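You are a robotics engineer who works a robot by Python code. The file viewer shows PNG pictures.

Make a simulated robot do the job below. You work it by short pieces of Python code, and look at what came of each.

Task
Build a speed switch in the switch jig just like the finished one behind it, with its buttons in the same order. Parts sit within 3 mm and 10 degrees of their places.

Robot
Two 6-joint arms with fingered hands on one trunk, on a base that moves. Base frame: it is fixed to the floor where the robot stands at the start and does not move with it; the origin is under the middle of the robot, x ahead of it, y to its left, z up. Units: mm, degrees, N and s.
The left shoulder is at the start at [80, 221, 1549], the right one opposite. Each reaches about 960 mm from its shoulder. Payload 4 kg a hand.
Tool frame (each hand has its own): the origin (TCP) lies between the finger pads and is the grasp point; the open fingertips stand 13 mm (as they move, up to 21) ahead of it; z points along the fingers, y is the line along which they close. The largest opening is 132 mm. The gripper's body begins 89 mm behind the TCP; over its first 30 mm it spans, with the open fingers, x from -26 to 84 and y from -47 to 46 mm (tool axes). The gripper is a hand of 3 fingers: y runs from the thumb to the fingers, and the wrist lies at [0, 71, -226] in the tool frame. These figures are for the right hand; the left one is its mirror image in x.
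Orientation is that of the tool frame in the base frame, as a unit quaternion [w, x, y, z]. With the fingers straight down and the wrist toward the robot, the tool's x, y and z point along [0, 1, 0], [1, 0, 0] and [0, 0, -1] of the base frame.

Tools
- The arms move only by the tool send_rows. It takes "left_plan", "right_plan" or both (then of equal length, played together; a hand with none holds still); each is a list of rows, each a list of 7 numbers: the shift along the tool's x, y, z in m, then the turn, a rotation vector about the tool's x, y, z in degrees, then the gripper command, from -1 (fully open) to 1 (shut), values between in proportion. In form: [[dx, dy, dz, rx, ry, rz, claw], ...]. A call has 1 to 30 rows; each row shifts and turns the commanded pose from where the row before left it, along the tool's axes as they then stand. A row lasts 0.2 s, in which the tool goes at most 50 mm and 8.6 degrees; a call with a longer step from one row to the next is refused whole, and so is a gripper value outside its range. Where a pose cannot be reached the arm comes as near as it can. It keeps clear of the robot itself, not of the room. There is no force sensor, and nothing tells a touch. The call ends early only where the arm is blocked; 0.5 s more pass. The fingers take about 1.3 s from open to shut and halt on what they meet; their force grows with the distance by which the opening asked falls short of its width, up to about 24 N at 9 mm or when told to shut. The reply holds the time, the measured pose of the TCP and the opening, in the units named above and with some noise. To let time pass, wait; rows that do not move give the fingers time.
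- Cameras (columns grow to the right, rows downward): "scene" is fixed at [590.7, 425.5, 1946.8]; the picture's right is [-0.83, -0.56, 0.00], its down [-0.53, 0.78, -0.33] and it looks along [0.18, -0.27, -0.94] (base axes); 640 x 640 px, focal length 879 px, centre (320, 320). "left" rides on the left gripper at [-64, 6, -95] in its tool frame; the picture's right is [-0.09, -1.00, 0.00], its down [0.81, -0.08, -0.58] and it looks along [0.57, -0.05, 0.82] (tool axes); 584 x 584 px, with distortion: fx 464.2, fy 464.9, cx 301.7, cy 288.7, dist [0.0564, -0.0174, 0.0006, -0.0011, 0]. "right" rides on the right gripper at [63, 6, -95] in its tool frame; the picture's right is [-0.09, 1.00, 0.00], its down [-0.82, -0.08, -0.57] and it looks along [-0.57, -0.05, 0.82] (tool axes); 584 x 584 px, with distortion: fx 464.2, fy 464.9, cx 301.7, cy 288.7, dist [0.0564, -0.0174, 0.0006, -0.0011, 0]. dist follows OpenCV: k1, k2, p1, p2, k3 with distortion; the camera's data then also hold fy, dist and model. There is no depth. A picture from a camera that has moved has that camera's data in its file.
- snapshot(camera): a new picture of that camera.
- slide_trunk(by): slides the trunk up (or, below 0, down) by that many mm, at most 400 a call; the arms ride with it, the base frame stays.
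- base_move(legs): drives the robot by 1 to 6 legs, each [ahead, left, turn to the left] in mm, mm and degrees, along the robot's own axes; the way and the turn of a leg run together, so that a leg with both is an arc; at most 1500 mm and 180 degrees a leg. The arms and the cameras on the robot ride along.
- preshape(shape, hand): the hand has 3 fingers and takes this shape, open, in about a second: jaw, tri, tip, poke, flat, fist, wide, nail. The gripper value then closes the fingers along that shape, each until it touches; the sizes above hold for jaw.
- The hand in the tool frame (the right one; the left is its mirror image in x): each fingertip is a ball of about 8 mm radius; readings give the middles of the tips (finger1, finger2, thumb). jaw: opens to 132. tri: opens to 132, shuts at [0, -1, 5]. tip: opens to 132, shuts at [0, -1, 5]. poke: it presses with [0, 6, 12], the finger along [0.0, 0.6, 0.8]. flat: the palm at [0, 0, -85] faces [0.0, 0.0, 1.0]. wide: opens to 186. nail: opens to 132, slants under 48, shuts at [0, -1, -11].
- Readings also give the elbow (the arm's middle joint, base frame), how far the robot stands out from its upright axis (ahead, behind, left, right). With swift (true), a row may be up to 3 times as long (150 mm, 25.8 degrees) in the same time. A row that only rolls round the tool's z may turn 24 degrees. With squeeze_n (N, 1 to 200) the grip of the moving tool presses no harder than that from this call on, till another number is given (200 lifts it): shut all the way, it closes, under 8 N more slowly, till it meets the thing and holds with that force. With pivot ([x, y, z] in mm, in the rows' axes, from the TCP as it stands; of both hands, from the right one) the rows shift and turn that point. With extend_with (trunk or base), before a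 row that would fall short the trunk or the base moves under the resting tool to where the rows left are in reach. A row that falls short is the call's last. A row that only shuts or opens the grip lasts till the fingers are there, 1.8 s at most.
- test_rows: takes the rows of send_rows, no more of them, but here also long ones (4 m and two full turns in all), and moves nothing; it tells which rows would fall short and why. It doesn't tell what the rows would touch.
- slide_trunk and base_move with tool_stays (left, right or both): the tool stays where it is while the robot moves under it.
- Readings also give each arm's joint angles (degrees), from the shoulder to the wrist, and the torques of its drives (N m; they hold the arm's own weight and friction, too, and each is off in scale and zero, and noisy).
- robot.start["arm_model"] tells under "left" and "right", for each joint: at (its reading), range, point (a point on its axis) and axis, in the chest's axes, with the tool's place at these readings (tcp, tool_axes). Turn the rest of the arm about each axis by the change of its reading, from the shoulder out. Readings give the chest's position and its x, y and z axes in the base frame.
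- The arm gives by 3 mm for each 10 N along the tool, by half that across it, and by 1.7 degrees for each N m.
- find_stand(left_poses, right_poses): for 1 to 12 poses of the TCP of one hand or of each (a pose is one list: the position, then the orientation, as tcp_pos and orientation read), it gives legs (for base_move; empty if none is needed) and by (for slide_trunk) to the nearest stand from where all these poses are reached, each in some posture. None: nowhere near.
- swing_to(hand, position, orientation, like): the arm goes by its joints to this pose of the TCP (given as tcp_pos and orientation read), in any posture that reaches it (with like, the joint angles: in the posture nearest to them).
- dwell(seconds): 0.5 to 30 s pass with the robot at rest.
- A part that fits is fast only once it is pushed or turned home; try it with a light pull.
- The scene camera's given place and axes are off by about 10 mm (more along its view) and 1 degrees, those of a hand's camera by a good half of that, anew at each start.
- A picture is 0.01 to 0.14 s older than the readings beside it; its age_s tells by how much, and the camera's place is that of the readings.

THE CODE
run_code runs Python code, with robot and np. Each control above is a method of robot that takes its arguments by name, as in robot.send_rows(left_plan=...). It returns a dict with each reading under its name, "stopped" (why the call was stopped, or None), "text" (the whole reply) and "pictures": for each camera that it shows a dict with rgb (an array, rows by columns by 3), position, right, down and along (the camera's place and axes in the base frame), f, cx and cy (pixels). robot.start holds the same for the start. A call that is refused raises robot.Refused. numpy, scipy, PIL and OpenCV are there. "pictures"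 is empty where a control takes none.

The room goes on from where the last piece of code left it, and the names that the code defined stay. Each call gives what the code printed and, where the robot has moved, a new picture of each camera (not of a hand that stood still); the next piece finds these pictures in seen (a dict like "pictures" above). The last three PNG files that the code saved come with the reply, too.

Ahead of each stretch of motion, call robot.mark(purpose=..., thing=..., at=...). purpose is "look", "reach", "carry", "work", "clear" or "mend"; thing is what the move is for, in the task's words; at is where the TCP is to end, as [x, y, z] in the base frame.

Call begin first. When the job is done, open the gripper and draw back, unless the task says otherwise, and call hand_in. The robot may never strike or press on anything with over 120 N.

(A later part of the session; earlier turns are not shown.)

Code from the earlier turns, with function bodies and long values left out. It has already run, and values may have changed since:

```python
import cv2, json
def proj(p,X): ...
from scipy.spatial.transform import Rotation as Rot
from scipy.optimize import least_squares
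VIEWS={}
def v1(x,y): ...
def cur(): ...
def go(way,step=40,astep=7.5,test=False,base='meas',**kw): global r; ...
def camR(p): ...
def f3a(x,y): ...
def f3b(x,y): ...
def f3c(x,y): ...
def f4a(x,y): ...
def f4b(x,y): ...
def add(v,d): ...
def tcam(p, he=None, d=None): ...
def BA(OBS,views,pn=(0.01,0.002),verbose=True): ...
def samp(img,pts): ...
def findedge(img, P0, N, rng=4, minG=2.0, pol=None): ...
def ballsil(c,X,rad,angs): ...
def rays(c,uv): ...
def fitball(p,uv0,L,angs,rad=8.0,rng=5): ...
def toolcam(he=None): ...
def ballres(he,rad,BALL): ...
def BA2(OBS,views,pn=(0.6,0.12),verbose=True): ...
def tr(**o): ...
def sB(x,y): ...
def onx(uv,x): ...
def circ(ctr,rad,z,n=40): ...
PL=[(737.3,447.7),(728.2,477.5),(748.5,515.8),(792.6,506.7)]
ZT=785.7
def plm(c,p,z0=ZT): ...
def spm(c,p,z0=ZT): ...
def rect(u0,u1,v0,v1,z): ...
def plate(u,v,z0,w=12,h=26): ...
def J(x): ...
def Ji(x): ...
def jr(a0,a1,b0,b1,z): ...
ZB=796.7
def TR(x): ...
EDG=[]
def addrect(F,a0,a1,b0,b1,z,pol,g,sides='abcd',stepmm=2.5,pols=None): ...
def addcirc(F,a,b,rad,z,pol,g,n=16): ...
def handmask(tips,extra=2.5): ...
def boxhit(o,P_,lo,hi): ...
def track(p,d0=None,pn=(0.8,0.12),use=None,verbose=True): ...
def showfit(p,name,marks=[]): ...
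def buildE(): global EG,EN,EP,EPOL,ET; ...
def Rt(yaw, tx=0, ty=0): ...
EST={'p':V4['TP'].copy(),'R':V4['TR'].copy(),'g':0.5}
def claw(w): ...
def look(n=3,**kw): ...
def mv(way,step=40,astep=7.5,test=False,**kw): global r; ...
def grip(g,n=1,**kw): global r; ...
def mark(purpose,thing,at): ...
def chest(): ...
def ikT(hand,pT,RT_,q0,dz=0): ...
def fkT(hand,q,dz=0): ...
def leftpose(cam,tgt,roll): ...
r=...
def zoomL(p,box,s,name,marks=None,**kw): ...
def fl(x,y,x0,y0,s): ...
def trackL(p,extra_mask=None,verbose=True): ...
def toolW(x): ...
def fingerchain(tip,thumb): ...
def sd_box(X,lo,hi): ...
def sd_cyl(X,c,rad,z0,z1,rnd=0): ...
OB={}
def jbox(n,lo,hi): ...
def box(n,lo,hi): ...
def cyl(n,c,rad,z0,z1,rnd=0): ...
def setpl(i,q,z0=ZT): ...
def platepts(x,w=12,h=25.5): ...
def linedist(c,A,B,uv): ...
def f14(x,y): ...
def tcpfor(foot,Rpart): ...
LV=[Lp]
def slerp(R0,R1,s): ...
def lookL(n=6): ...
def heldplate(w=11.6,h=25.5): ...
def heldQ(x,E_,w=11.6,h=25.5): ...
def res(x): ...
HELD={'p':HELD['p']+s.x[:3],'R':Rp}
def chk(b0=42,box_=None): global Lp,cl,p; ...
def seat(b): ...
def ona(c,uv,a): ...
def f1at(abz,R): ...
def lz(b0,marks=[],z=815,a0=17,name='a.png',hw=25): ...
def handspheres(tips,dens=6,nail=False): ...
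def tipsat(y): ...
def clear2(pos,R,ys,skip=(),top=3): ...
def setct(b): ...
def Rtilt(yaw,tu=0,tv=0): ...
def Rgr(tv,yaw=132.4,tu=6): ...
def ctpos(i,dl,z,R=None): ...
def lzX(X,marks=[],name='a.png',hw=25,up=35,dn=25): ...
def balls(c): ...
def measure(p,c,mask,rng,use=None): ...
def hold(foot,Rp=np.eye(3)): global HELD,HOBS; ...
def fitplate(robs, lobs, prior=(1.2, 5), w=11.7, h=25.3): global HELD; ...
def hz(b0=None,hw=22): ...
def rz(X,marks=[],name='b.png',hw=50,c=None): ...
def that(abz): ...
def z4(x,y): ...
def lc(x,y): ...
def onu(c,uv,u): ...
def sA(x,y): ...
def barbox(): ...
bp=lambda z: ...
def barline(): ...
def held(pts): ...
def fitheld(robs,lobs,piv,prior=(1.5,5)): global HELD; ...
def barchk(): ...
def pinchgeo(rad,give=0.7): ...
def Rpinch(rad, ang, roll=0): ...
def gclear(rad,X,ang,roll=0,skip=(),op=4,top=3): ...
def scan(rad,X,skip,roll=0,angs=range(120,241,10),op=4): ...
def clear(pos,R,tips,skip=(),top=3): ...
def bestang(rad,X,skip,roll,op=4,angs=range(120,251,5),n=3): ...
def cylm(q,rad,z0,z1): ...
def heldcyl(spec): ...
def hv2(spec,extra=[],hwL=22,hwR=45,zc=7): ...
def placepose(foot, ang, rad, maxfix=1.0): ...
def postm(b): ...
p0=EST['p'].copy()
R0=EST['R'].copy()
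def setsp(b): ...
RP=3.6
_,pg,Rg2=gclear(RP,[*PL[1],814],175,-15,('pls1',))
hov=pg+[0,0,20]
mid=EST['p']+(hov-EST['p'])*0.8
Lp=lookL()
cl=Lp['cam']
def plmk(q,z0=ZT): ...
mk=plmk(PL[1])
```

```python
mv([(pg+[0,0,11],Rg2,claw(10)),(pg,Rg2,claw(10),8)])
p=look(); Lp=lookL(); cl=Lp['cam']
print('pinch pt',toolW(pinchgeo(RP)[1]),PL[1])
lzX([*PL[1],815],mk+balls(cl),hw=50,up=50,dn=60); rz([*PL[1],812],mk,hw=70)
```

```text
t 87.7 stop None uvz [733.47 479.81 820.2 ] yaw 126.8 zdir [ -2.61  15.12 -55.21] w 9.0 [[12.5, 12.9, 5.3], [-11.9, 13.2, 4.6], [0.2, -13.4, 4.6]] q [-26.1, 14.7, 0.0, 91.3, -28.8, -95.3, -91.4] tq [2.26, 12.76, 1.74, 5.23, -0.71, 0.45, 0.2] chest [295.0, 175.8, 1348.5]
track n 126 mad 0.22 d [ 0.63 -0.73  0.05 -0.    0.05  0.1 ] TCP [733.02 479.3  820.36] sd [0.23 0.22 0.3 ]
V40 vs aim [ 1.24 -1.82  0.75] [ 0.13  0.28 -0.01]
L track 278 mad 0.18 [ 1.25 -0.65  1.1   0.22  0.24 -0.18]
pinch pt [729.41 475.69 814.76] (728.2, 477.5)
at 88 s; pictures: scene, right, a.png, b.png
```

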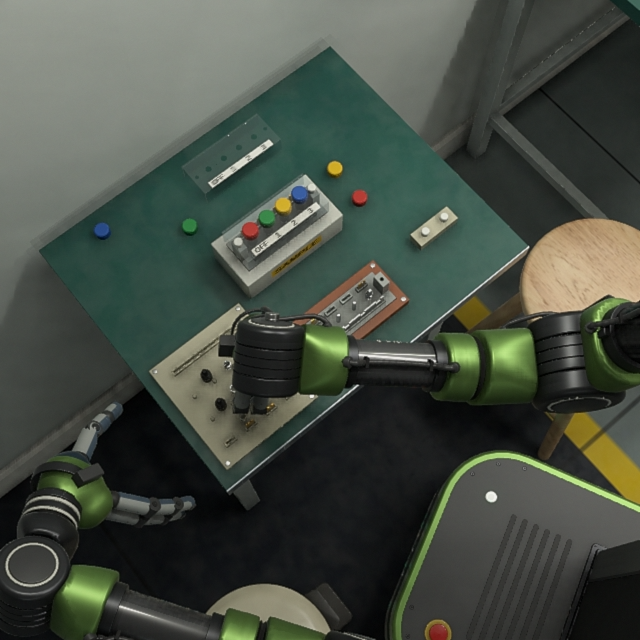

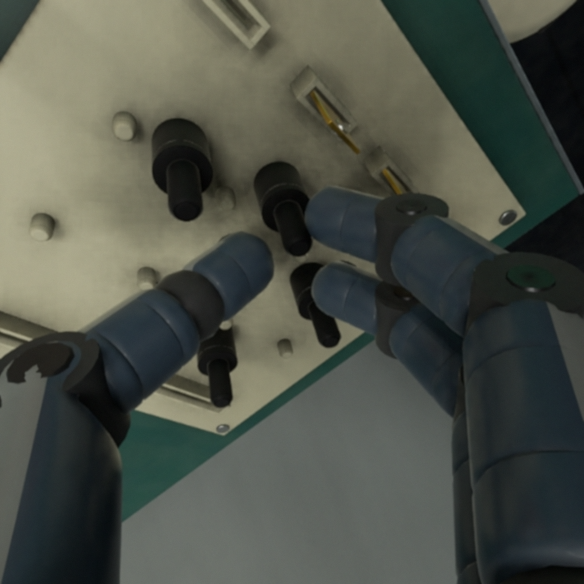

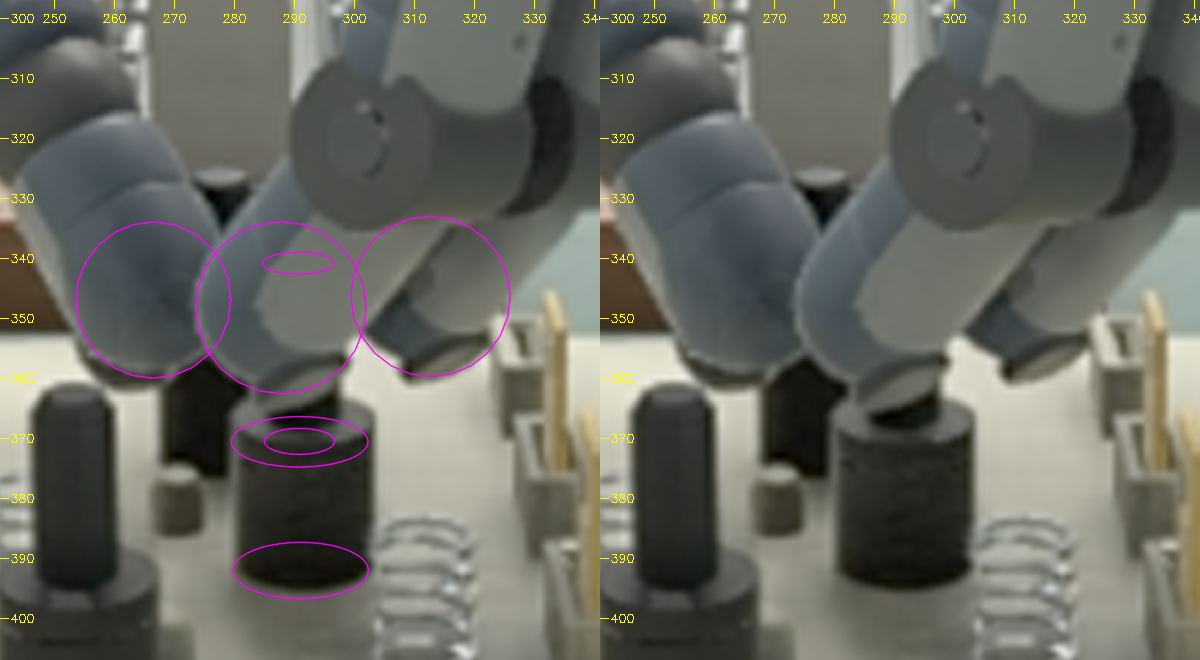

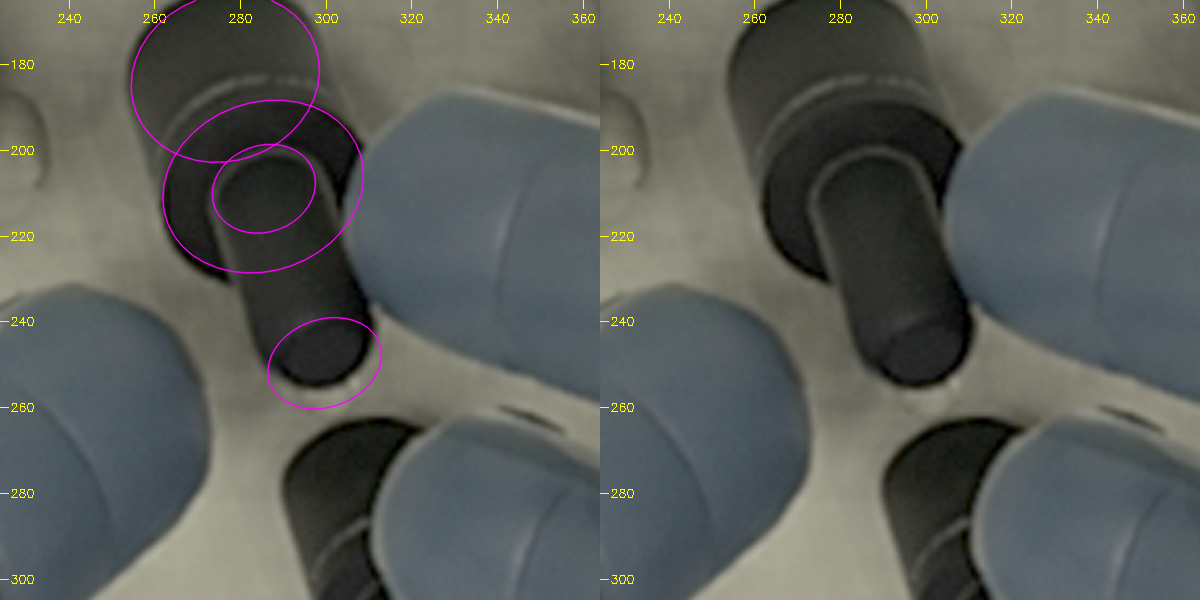

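```python
mv([(pg+[0,0,0],Rg2,claw(10)),(pg,Rg2,1),(pg,Rg2,1)],squeeze_n=6)
p=look(); Lp=lookL(); cl=Lp['cam']
print('pinch pt',toolW(pinchgeo(RP)[1]),PL[1])
lzX([*PL[1],815],mk+balls(cl),hw=50,up=50,dn=60); rz([*PL[1],812],mk,hw=70)
```

```text
t 88.9 stop None uvz [733.31 480.7  818.6 ] yaw 126.8 zdir [ -2.26  14.82 -55.3 ] w 1.8 [[12.1, 9.0, 5.4], [-12.5, 3.9, 3.7], [0.4, -7.9, 2.7]] q [-26.6, 14.8, 0.0, 90.8, -29.4, -95.2, -91.0] tq [3.31, 13.72, 1.95, 5.82, -0.76, 0.43, 0.22] chest [295.1, 175.8, 1348.5]
track n 121 mad 0.21 d [-0.74  0.29  0.14  0.02  0.06  0.06] TCP [732.21 481.15 818.38] sd [0.23 0.23 0.29]
V41 vs aim [ 0.42  0.04 -1.22] [-0.26 -0.02  0.09]
L track 295 mad 0.26 [ 1.01 -0.62  0.79  0.17  0.22 -0.14]
pinch pt [728.63 477.51 812.79] (728.2, 477.5)
at 89 s; pictures: scene, right, a.png, b.png
```

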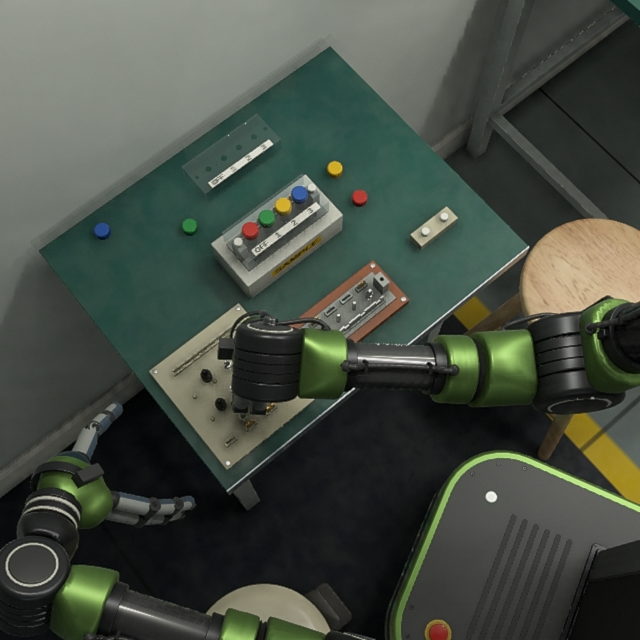

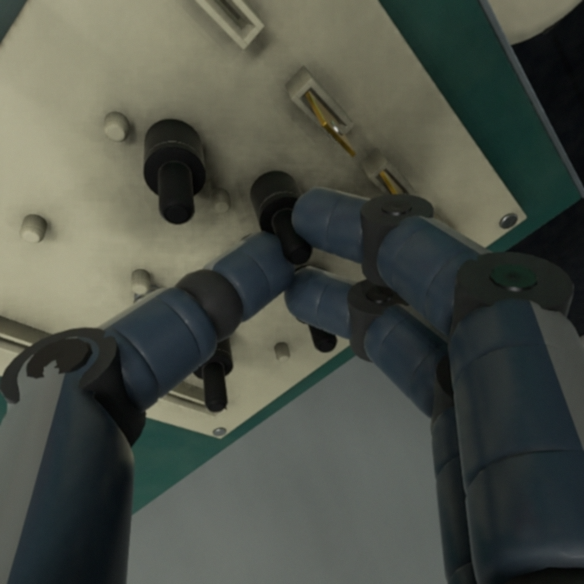

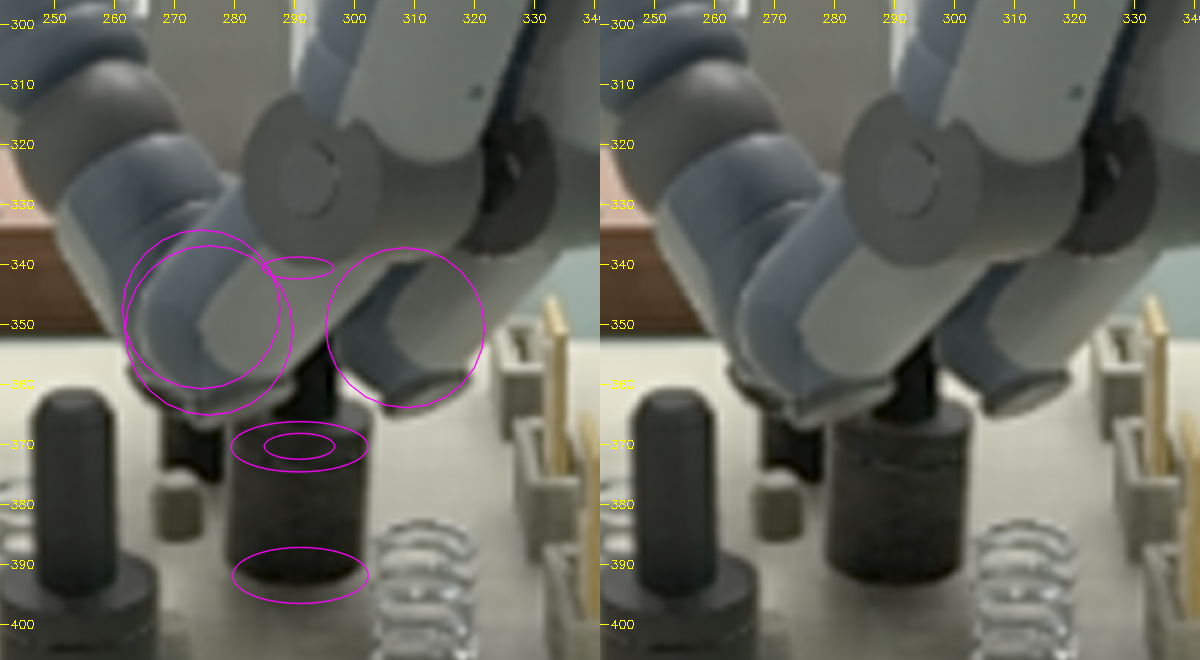

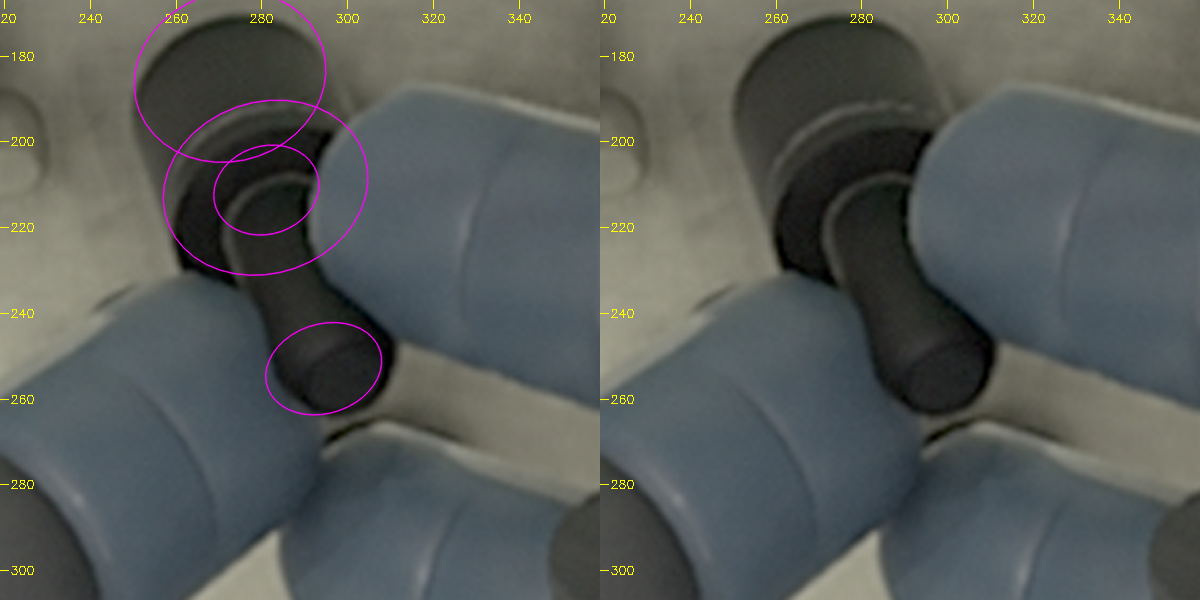

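```python
hold([PL[1][0]+0.4,PL[1][1]+0.5,ZT+0.8],Rot.from_euler('y',-1.5,degrees=True).as_matrix())
for k in ('plb1','pls1'): OB.pop(k)
pp,Rp_=placepose(J((0,-42,829)),185,RP,0.0)
mark('carry','plunger',pp+[0,0,-17])
p0=EST['p'].copy(); R0=EST['R'].copy()
up=p0+[0,0,52]; 
mv([(p0+[0,0,10],R0,1,10),(up+[0,-4,-8],R0,1,22),(up+[2,-35,2],slerp(R0,Rp_,0.15),1),(pp+[0,18,12],Rp_,1),(pp+[0,3,6],Rp_,1),(pp,Rp_,1)])
p=look(); Lp=lookL(); cl=Lp['cam']
PLM=[(7,0),(7,14),(3.6,14),(3.6,32)]
print(Ji(held([0,0,0])),Ji(held([0,0,33])))
hv2(PLM,postm(-42),hwL=30,hwR=65,zc=10)
```

```text
t 91.6 stop None uvz [743.48 266.25 863.8 ] yaw 136.8 zdir [ -4.61  14.43 -55.26] w 1.4 [[11.8, 9.3, 6.4], [-12.5, 3.9, 3.7], [0.4, -7.9, 2.7]] q [-0.8, -3.7, 0.0, 121.1, -18.1, -91.9, -125.9] tq [3.79, 7.15, 2.38, 5.83, -0.46, 0.67, 0.24] chest [293.7, 175.5, 1349.9]
track n 340 mad 0.31 d [ 1.32  0.46  0.82 -0.01 -0.04  0.09] TCP [743.88 265.65 863.8 ] sd [0.23 0.11 0.23]
V42 vs aim [ 0.45 -0.28  2.91] [ 0.24 -0.22 -0.1 ]
L track 522 mad 0.27 [ 0.79 -0.76  1.04  0.24  0.19 -0.12]
[  0.57 -42.14 831.89] [ -0.41 -42.42 864.87]
at 92 s; pictures: scene, right, a.png, b.png
```

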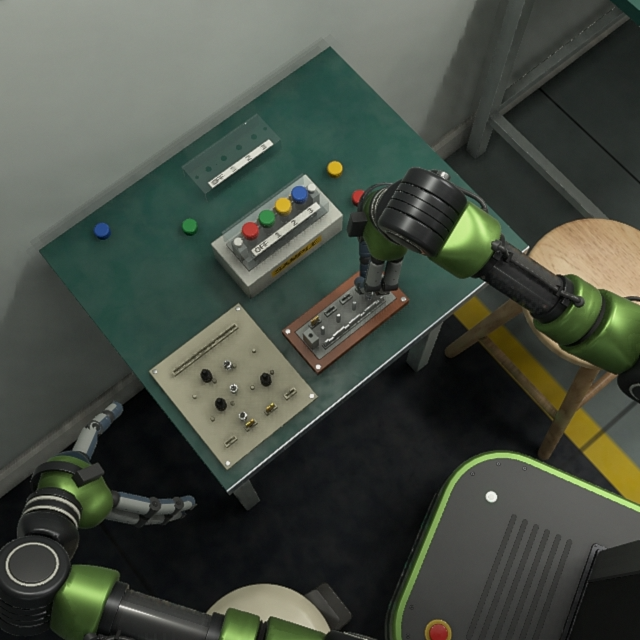

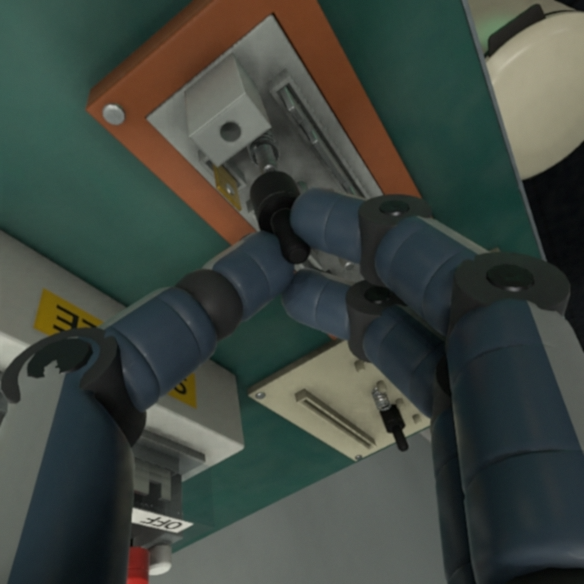

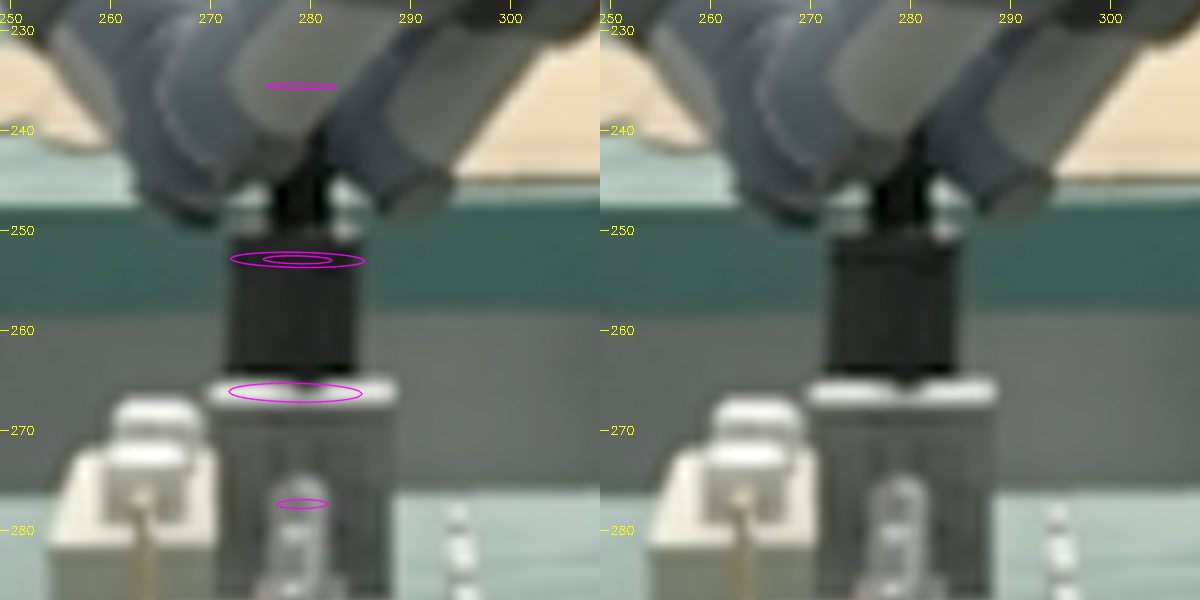

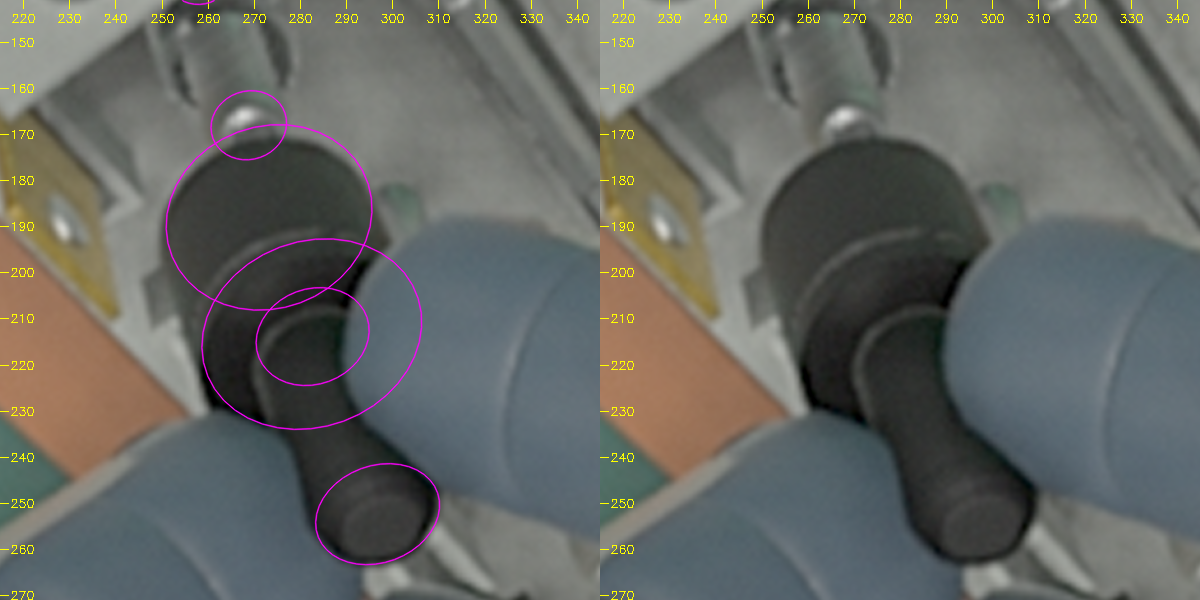

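```python
from scipy.ndimage import map_coordinates, gaussian_filter
from scipy.spatial import ConvexHull
def handocc(c,marg=1.0,tips=None):
    S_,Rr=handspheres(tips or r['right_fingertips'],dens=8,nail=True); X=toolW(S_); m=np.zeros((584,584),np.uint8)
    d=(X-c['position'])@c['along']
    for x,dd,rr in zip(X,d,Rr):
        if dd>15:
            q=proj(c,x); cv2.circle(m,(int(round(q[0])),int(round(q[1]))),int(np.ceil((rr+marg)*c['f']/dd)),1,-1)
    return m
def outline(c,F,segs,n=48):
    # segs: list of frusta [(r0,z0,r1,z1)]; gives local points on the outline and their outward image normals
    hulls=[];out=[]
    for r0,z0,r1,z1 in segs:
        L_=np.vstack([circ((0,0),r0,z0,n)[:-1],circ((0,0),r1,z1,n)[:-1]]); U=proj(c,F(L_)); h=ConvexHull(U); hulls.append((L_,U,h))
    for i,(L_,U,h) in enumerate(hulls):
        for (a,b),eq in zip(h.simplices,h.equations):
            k=max(1,int(np.linalg.norm(U[a]-U[b])/2.5))
            for s in (np.arange(k)+.5)/k:
                u=U[a]*(1-s)+U[b]*s
                if any((h2.equations[:,:2]@u+h2.equations[:,2]).max()<1.5 for j,(_,_,h2) in enumerate(hulls) if j!=i): continue
                out.append((L_[a]*(1-s)+L_[b]*s,eq[:2]))
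    return np.array([o[0] for o in out]),np.array([o[1] for o in out])
def edgepts(c,F,segs,pol,rng,occ=None,thr=3,feat=None):
    L_,N=outline(c,F,segs); U=proj(c,F(L_)); a=c['rgb'].astype(float)
    g=gaussian_filter(feat(a) if feat else np.sqrt(a.mean(2))*16,0.6); ts=np.arange(-rng,rng+.01,.25); out=[]
    for l,n,u in zip(L_,N,U):
        Q=u+ts[:,None]*n
        if Q.min()<2 or Q.max()>581: continue
        if occ is not None and occ[np.round(Q[:,1]).astype(int),np.round(Q[:,0]).astype(int)][np.abs(ts)<=2].any(): continue
        v=map_coordinates(g,[Q[:,1],Q[:,0]],order=3,prefilter=False); d=np.gradient(v,ts)*(pol if pol else 1)
        if not pol: d=np.abs(d)
        k=np.argmax(d*np.exp(-(ts/rng)**2*0.5))
        if 0<k<len(ts)-1 and d[k]>thr: out.append((l,n,Q[k]))
    return out
def fitsil(segs,cams,o,Rp,pol=1,prior=(2,4),rngs=(5,3,2),piv=20,occ=True,feat=None,thr=3,fixz=False):
    o0=np.array(o,float); piv=np.array([0,0,piv],float); x=np.zeros(5); occs=[handocc(c) if occ else None for c in cams]
    def pose(x):
        R=Rot.from_rotvec(np.radians([x[3],x[4],0])).as_matrix()@Rp
        return o0+Rp@piv+x[:3]-R@piv,R
    for rng in rngs:
        oo,R=pose(x); F=lambda L_:L_@R.T+oo
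        E=[edgepts(c,F,segs,pol,rng,oc,thr,feat) for c,oc in zip(cams,occs)]
        def res(x):
            oo,R=pose(x); out=[]
            for c,e in zip(cams,E):
                if e: L_=np.array([k[0] for k in e]); out.append(((np.atleast_2d(proj(c,L_@R.T+oo))-np.array([k[2] for k in e]))*np.array([k[1] for k in e])).sum(1)/0.7)
            return np.concatenate(out+[x[:3]/np.array([prior[0],prior[0],0.01 if fixz else prior[0]]),x[3:]/prior[1]])
        s=least_squares(res,x,loss='soft_l1'); x=s.x
    sd=np.sqrt(np.diag(np.linalg.inv(s.jac.T@s.jac)))
    print('sil n',[len(e) for e in E],'mad %.2f'%(np.median(np.abs(s.fun))*.7),'x',x,'sd',sd)
    global EDG; EDG=[[k[2] for k in e] for e in E]
    return pose(x)
def fitH(segs,cams=None,**kw):
    cams=cams or [p['cam'],cl]
    o,Rp=fitsil(segs,cams,held([0,0,0]),EST['R']@HELD['R'],**kw); hold(o,Rp)
    print('foot',Ji(o),'tilt u,v',np.degrees(Rp[:2,2]))
PLS=[(6.9,0,6.9,15),(3.55,15,3.55,30.3),(3.55,30.3,2.6,32.8)]
PLM=[(6.9,0),(6.9,15),(3.55,15),(3.55,30.3),(2.6,32.8)]
fitH(PLS)
hv2(PLM,postm(-42),hwL=30,hwR=65,zc=10)
```

```text
sil n [43, 32] mad 0.20 x [ 0.34 -0.69  1.93 -0.05  0.24] sd [0.18 0.17 0.14 0.52 0.65]
foot [  0.82 -42.86 833.81] tilt u,v [-1.46 -0.45]
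at 92 s; pictures: a.png, b.png
```

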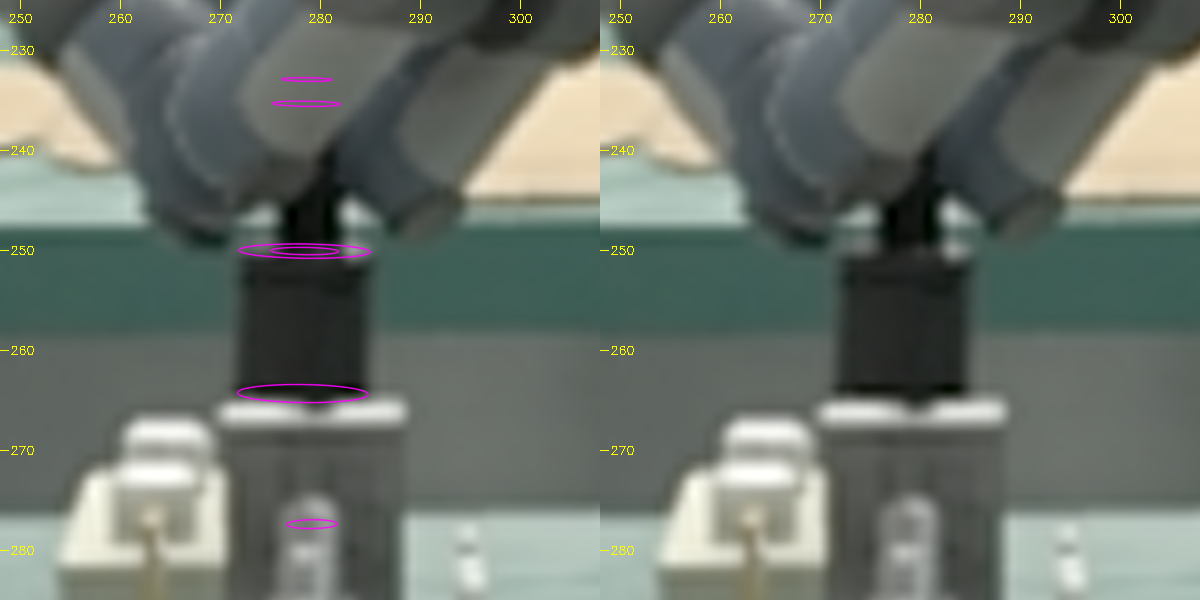

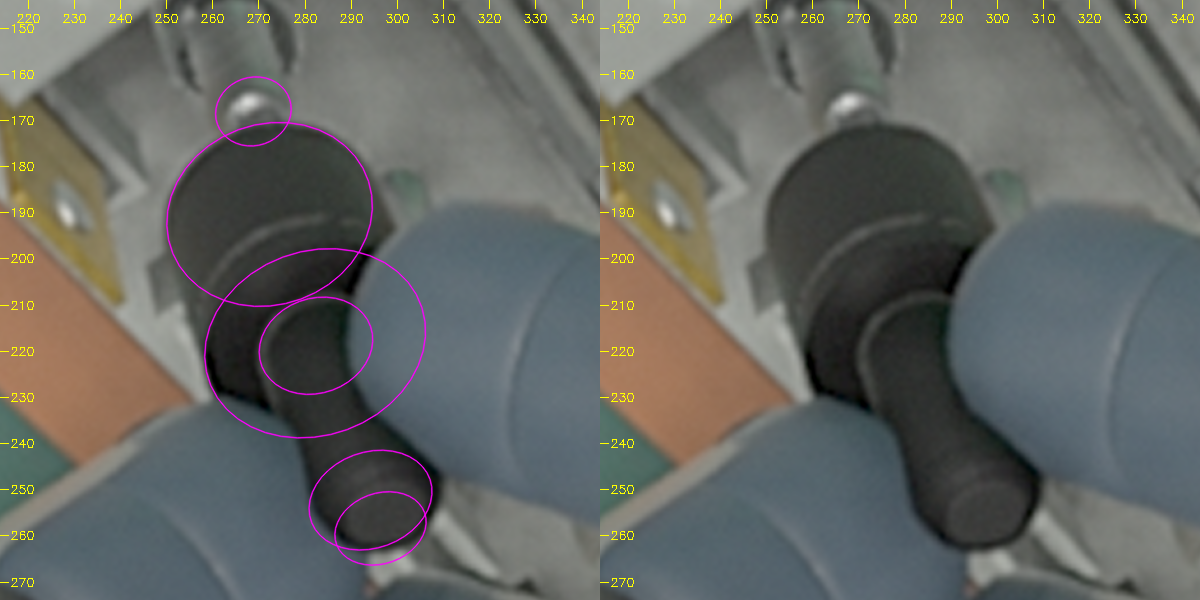

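```python
print(type(VIEWS),list(VIEWS)[-5:] if isinstance(VIEWS,dict) else len(VIEWS))
cams=[VIEWS['V39']['cam'],VIEWS['V40']['cam'],LV[-4]['cam']]
x=np.array([*PL[1],ZT,6.9,15,3.55,29.6,2.6,32.1])
def sg(x): return [(x[3],0,x[3],x[4]),(x[5],x[4],x[5],x[6]),(x[5],x[6],x[7],x[8])]
x0=x.copy()
for it in range(3):
    S0_=sg(x); E=[edgepts(c,lambda L_:L_+x[:3],S0_,1,3,None,6) for c in cams]
    def remap(L_,x,xo):
        z=np.interp(L_[:,2],[0,xo[4],xo[6],xo[8]],[0,x[4],x[6],x[8]]); rr=np.hypot(L_[:,0],L_[:,1])
        k=np.where(rr>5,x[3]/xo[3],np.interp(L_[:,2],[xo[6],xo[8]],[x[5]/xo[5],x[7]/xo[7]]))
        return np.c_[L_[:,:2]*k[:,None],z]+x[:3]
    xo=x.copy()
    def rs(x): return np.concatenate([((proj(c,remap(np.array([k[0] for k in e]),x,xo))-np.array([k[2] for k in e]))*np.array([k[1] for k in e])).sum(1)/.5 for c,e in zip(cams,E)]+[(x-x0)/[2,2,.5,.5,1,.5,1,.5,1]])
    s=least_squares(rs,x,loss='cauchy'); x=s.x; print([len(e) for e in E],x,np.median(np.abs(s.fun))*.5)
PLS=sg(x); PLM=[(x[3],0),(x[3],x[4]),(x[5],x[4]),(x[5],x[6]),(x[7],x[8])]
fitH(PLS,prior=(2,8))
hv2(PLM,postm(-42)+[np.array([e]) for e in EDG[0]][:0],hwL=30,hwR=65,zc=10)
```

```text
<class 'dict'> ['V38', 'V39', 'V40', 'V41', 'V42']
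[70, 81, 86] [727.79 476.96 786.3    7.2   15.56   3.67  29.6    3.79  30.83] 0.24190494649856137
[77, 80, 80] [727.75 476.93 786.37   7.26  15.62   3.7   29.6    3.59  31.  ] 0.22541146316750488
[73, 77, 82] [727.75 476.93 786.34   7.27  15.66   3.68  29.6    3.56  31.08] 0.233381954648852
sil n [44, 32] mad 0.19 x [-0.28  0.12 -0.03  1.29 -1.17] sd [0.14 0.14 0.14 0.4  0.5 ]
foot [  0.96 -42.28 833.81] tilt u,v [-2.63 -1.75]
at 92 s; pictures: a.png, b.png
```

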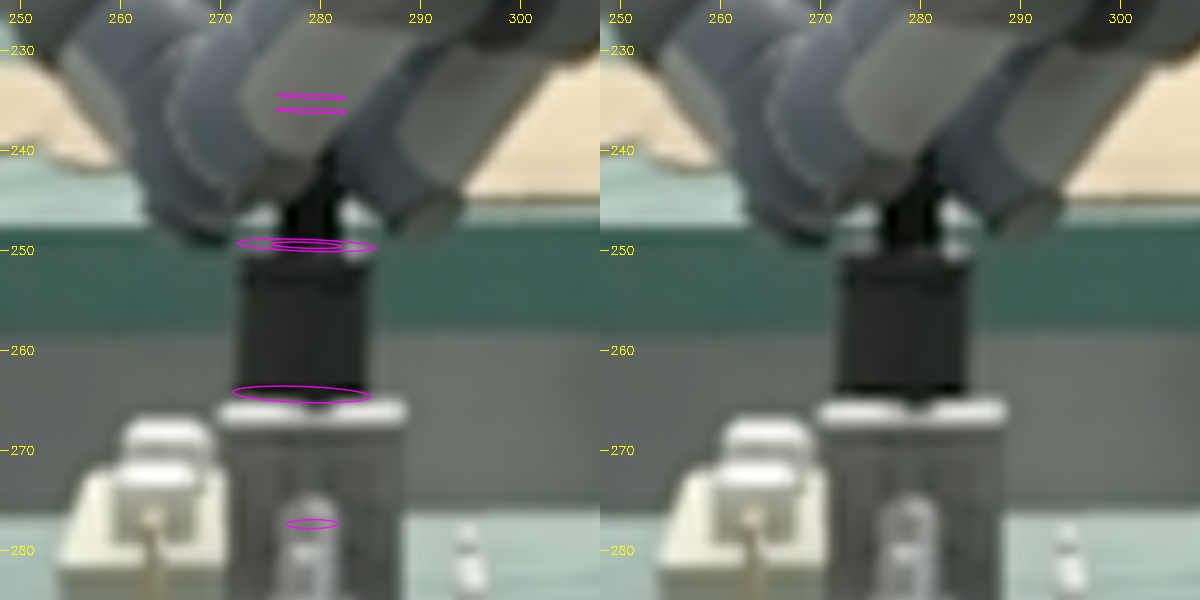

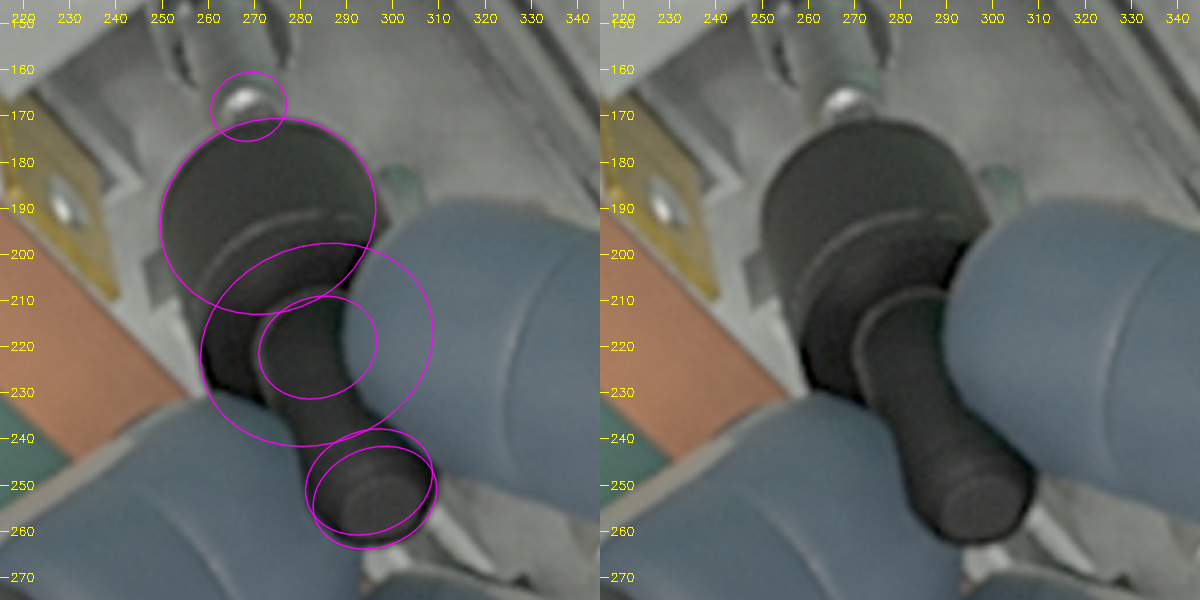

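```python
pp,Rp_=placepose(J((0.2,-42,824.5)),185,RP,1.0)
mv([(pp,Rp_,1,6)])
p=look(); Lp=lookL(); cl=Lp['cam']; fitH(PLS,prior=(1,3))
hv2(PLM,postm(-42),hwL=30,hwR=65,zc=10)
```

```text
t 92.6 stop None uvz [744.38 268.49 854.2 ] yaw 136.0 zdir [ -6.92  12.53 -55.48] w 0.2 [[11.7, 7.7, 5.4], [-12.5, 3.9, 3.7], [0.2, -8.3, 4.3]] q [-1.3, -2.0, 0.0, 118.0, -18.9, -93.5, -126.2] tq [3.17, 7.51, 1.18, 4.56, -0.53, 0.6, 0.28] chest [293.8, 175.5, 1349.9]
track n 361 mad 0.34 d [-0.07  1.14 -0.12 -0.01  0.07  0.03] TCP [744.83 267.26 853.5 ] sd [0.22 0.11 0.2 ]
V43 vs aim [ 0.35  0.42 -0.72] [-0.23 -0.21 -0.12]
L track 521 mad 0.24 [ 0.94 -0.75  0.89  0.26  0.17 -0.1 ]
sil n [44, 32] mad 0.05 x [ 0.26  0.14 -0.81 -1.28  0.95] sd [0.15 0.14 0.16 0.4  0.52]
foot [  0.58 -42.01 822.98] tilt u,v [0.74 1.52]
at 93 s; pictures: scene, right, a.png, b.png
```

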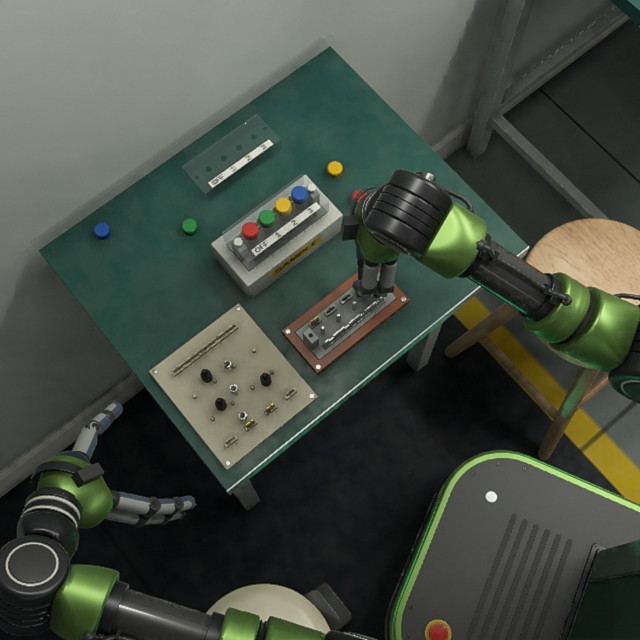

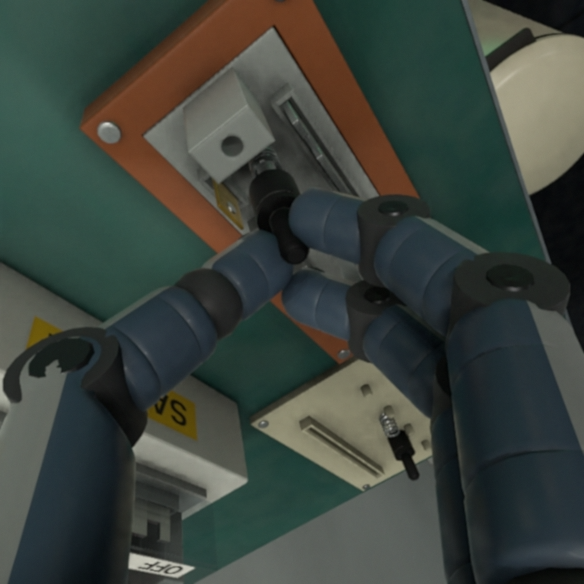

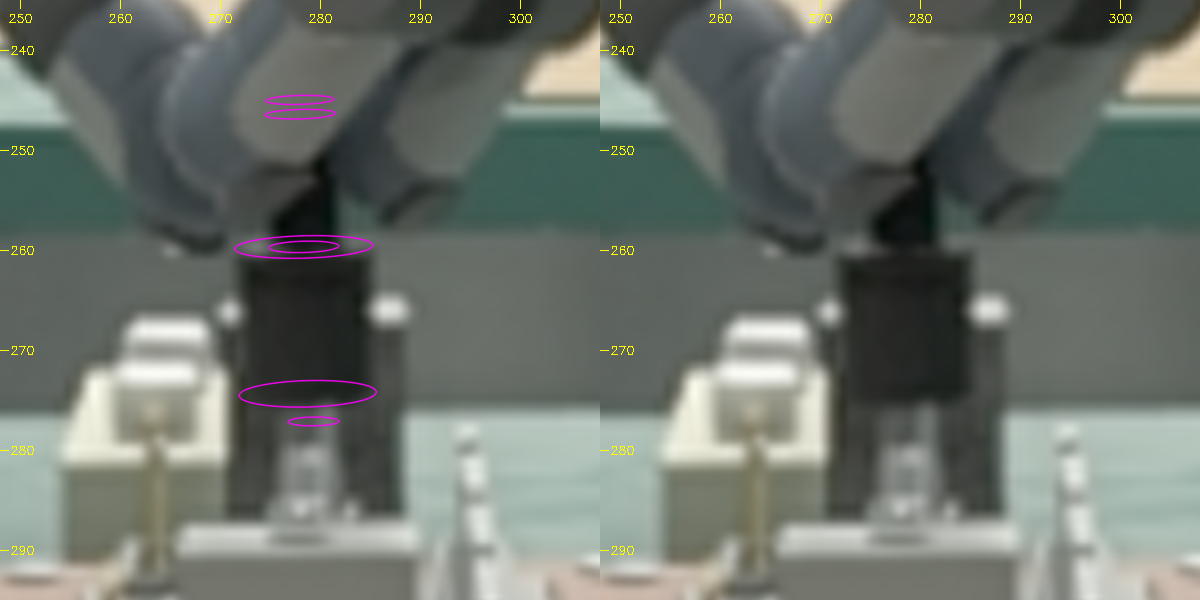

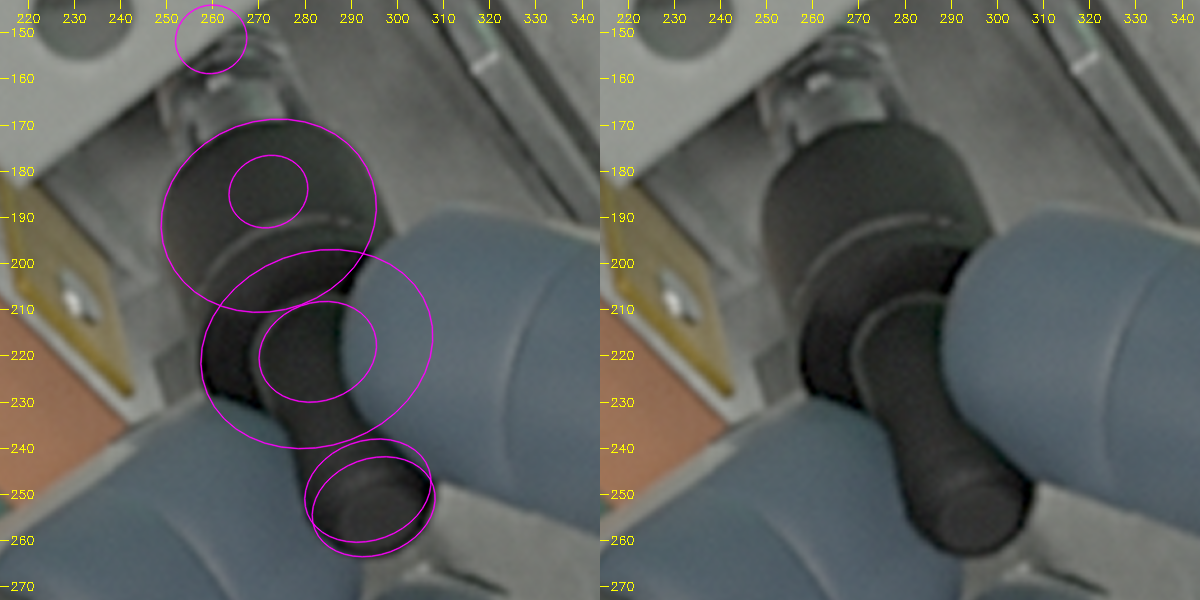

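```python
d=J((0.2,-42,812))-held([0,0,0])
mv([(EST['p']+d,EST['R'],1,4)])
p=look(); Lp=lookL(); cl=Lp['cam']; fitH(PLS,prior=(1,3))
hv2(PLM,postm(-42),hwL=30,hwR=65,zc=10)
print(clear(EST['p'],EST['R'],tipsat(13),skip=('post-42',)))
```

```text
t 93.6 stop None uvz [743.12 266.77 843.2 ] yaw 136.0 zdir [ -6.92  12.53 -55.48] w 0.2 [[11.7, 7.7, 5.4], [-12.5, 3.9, 3.7], [-0.1, -8.7, 4.4]] q [-1.4, -2.7, 0.0, 116.7, -19.0, -91.6, -125.5] tq [2.53, 8.81, 1.57, 5.46, -0.41, 0.54, 0.33] chest [293.6, 175.5, 1350.0]
track n 383 mad 0.30 d [ 0.26  0.7   0.74 -0.1   0.19  0.12] TCP [743.42 266.78 842.64] sd [0.19 0.09 0.16]
V44 vs aim [-1.03 -0.48  0.13] [-0.06  0.08  0.01]
L track 520 mad 0.26 [ 1.03 -0.72  0.96  0.24  0.2  -0.12]
sil n [41, 30] mad 0.44 x [ 0.54  1.36 -1.54  0.89  0.52] sd [0.17 0.17 0.18 0.51 0.59]
foot [ -0.5  -40.84 810.6 ] tilt u,v [1.33 0.69]
[(4.4, 'jct-42'), (8.4, 'pillarR'), (10.0, 'post-14')]
at 94 s; pictures: scene, right, a.png, b.png
```

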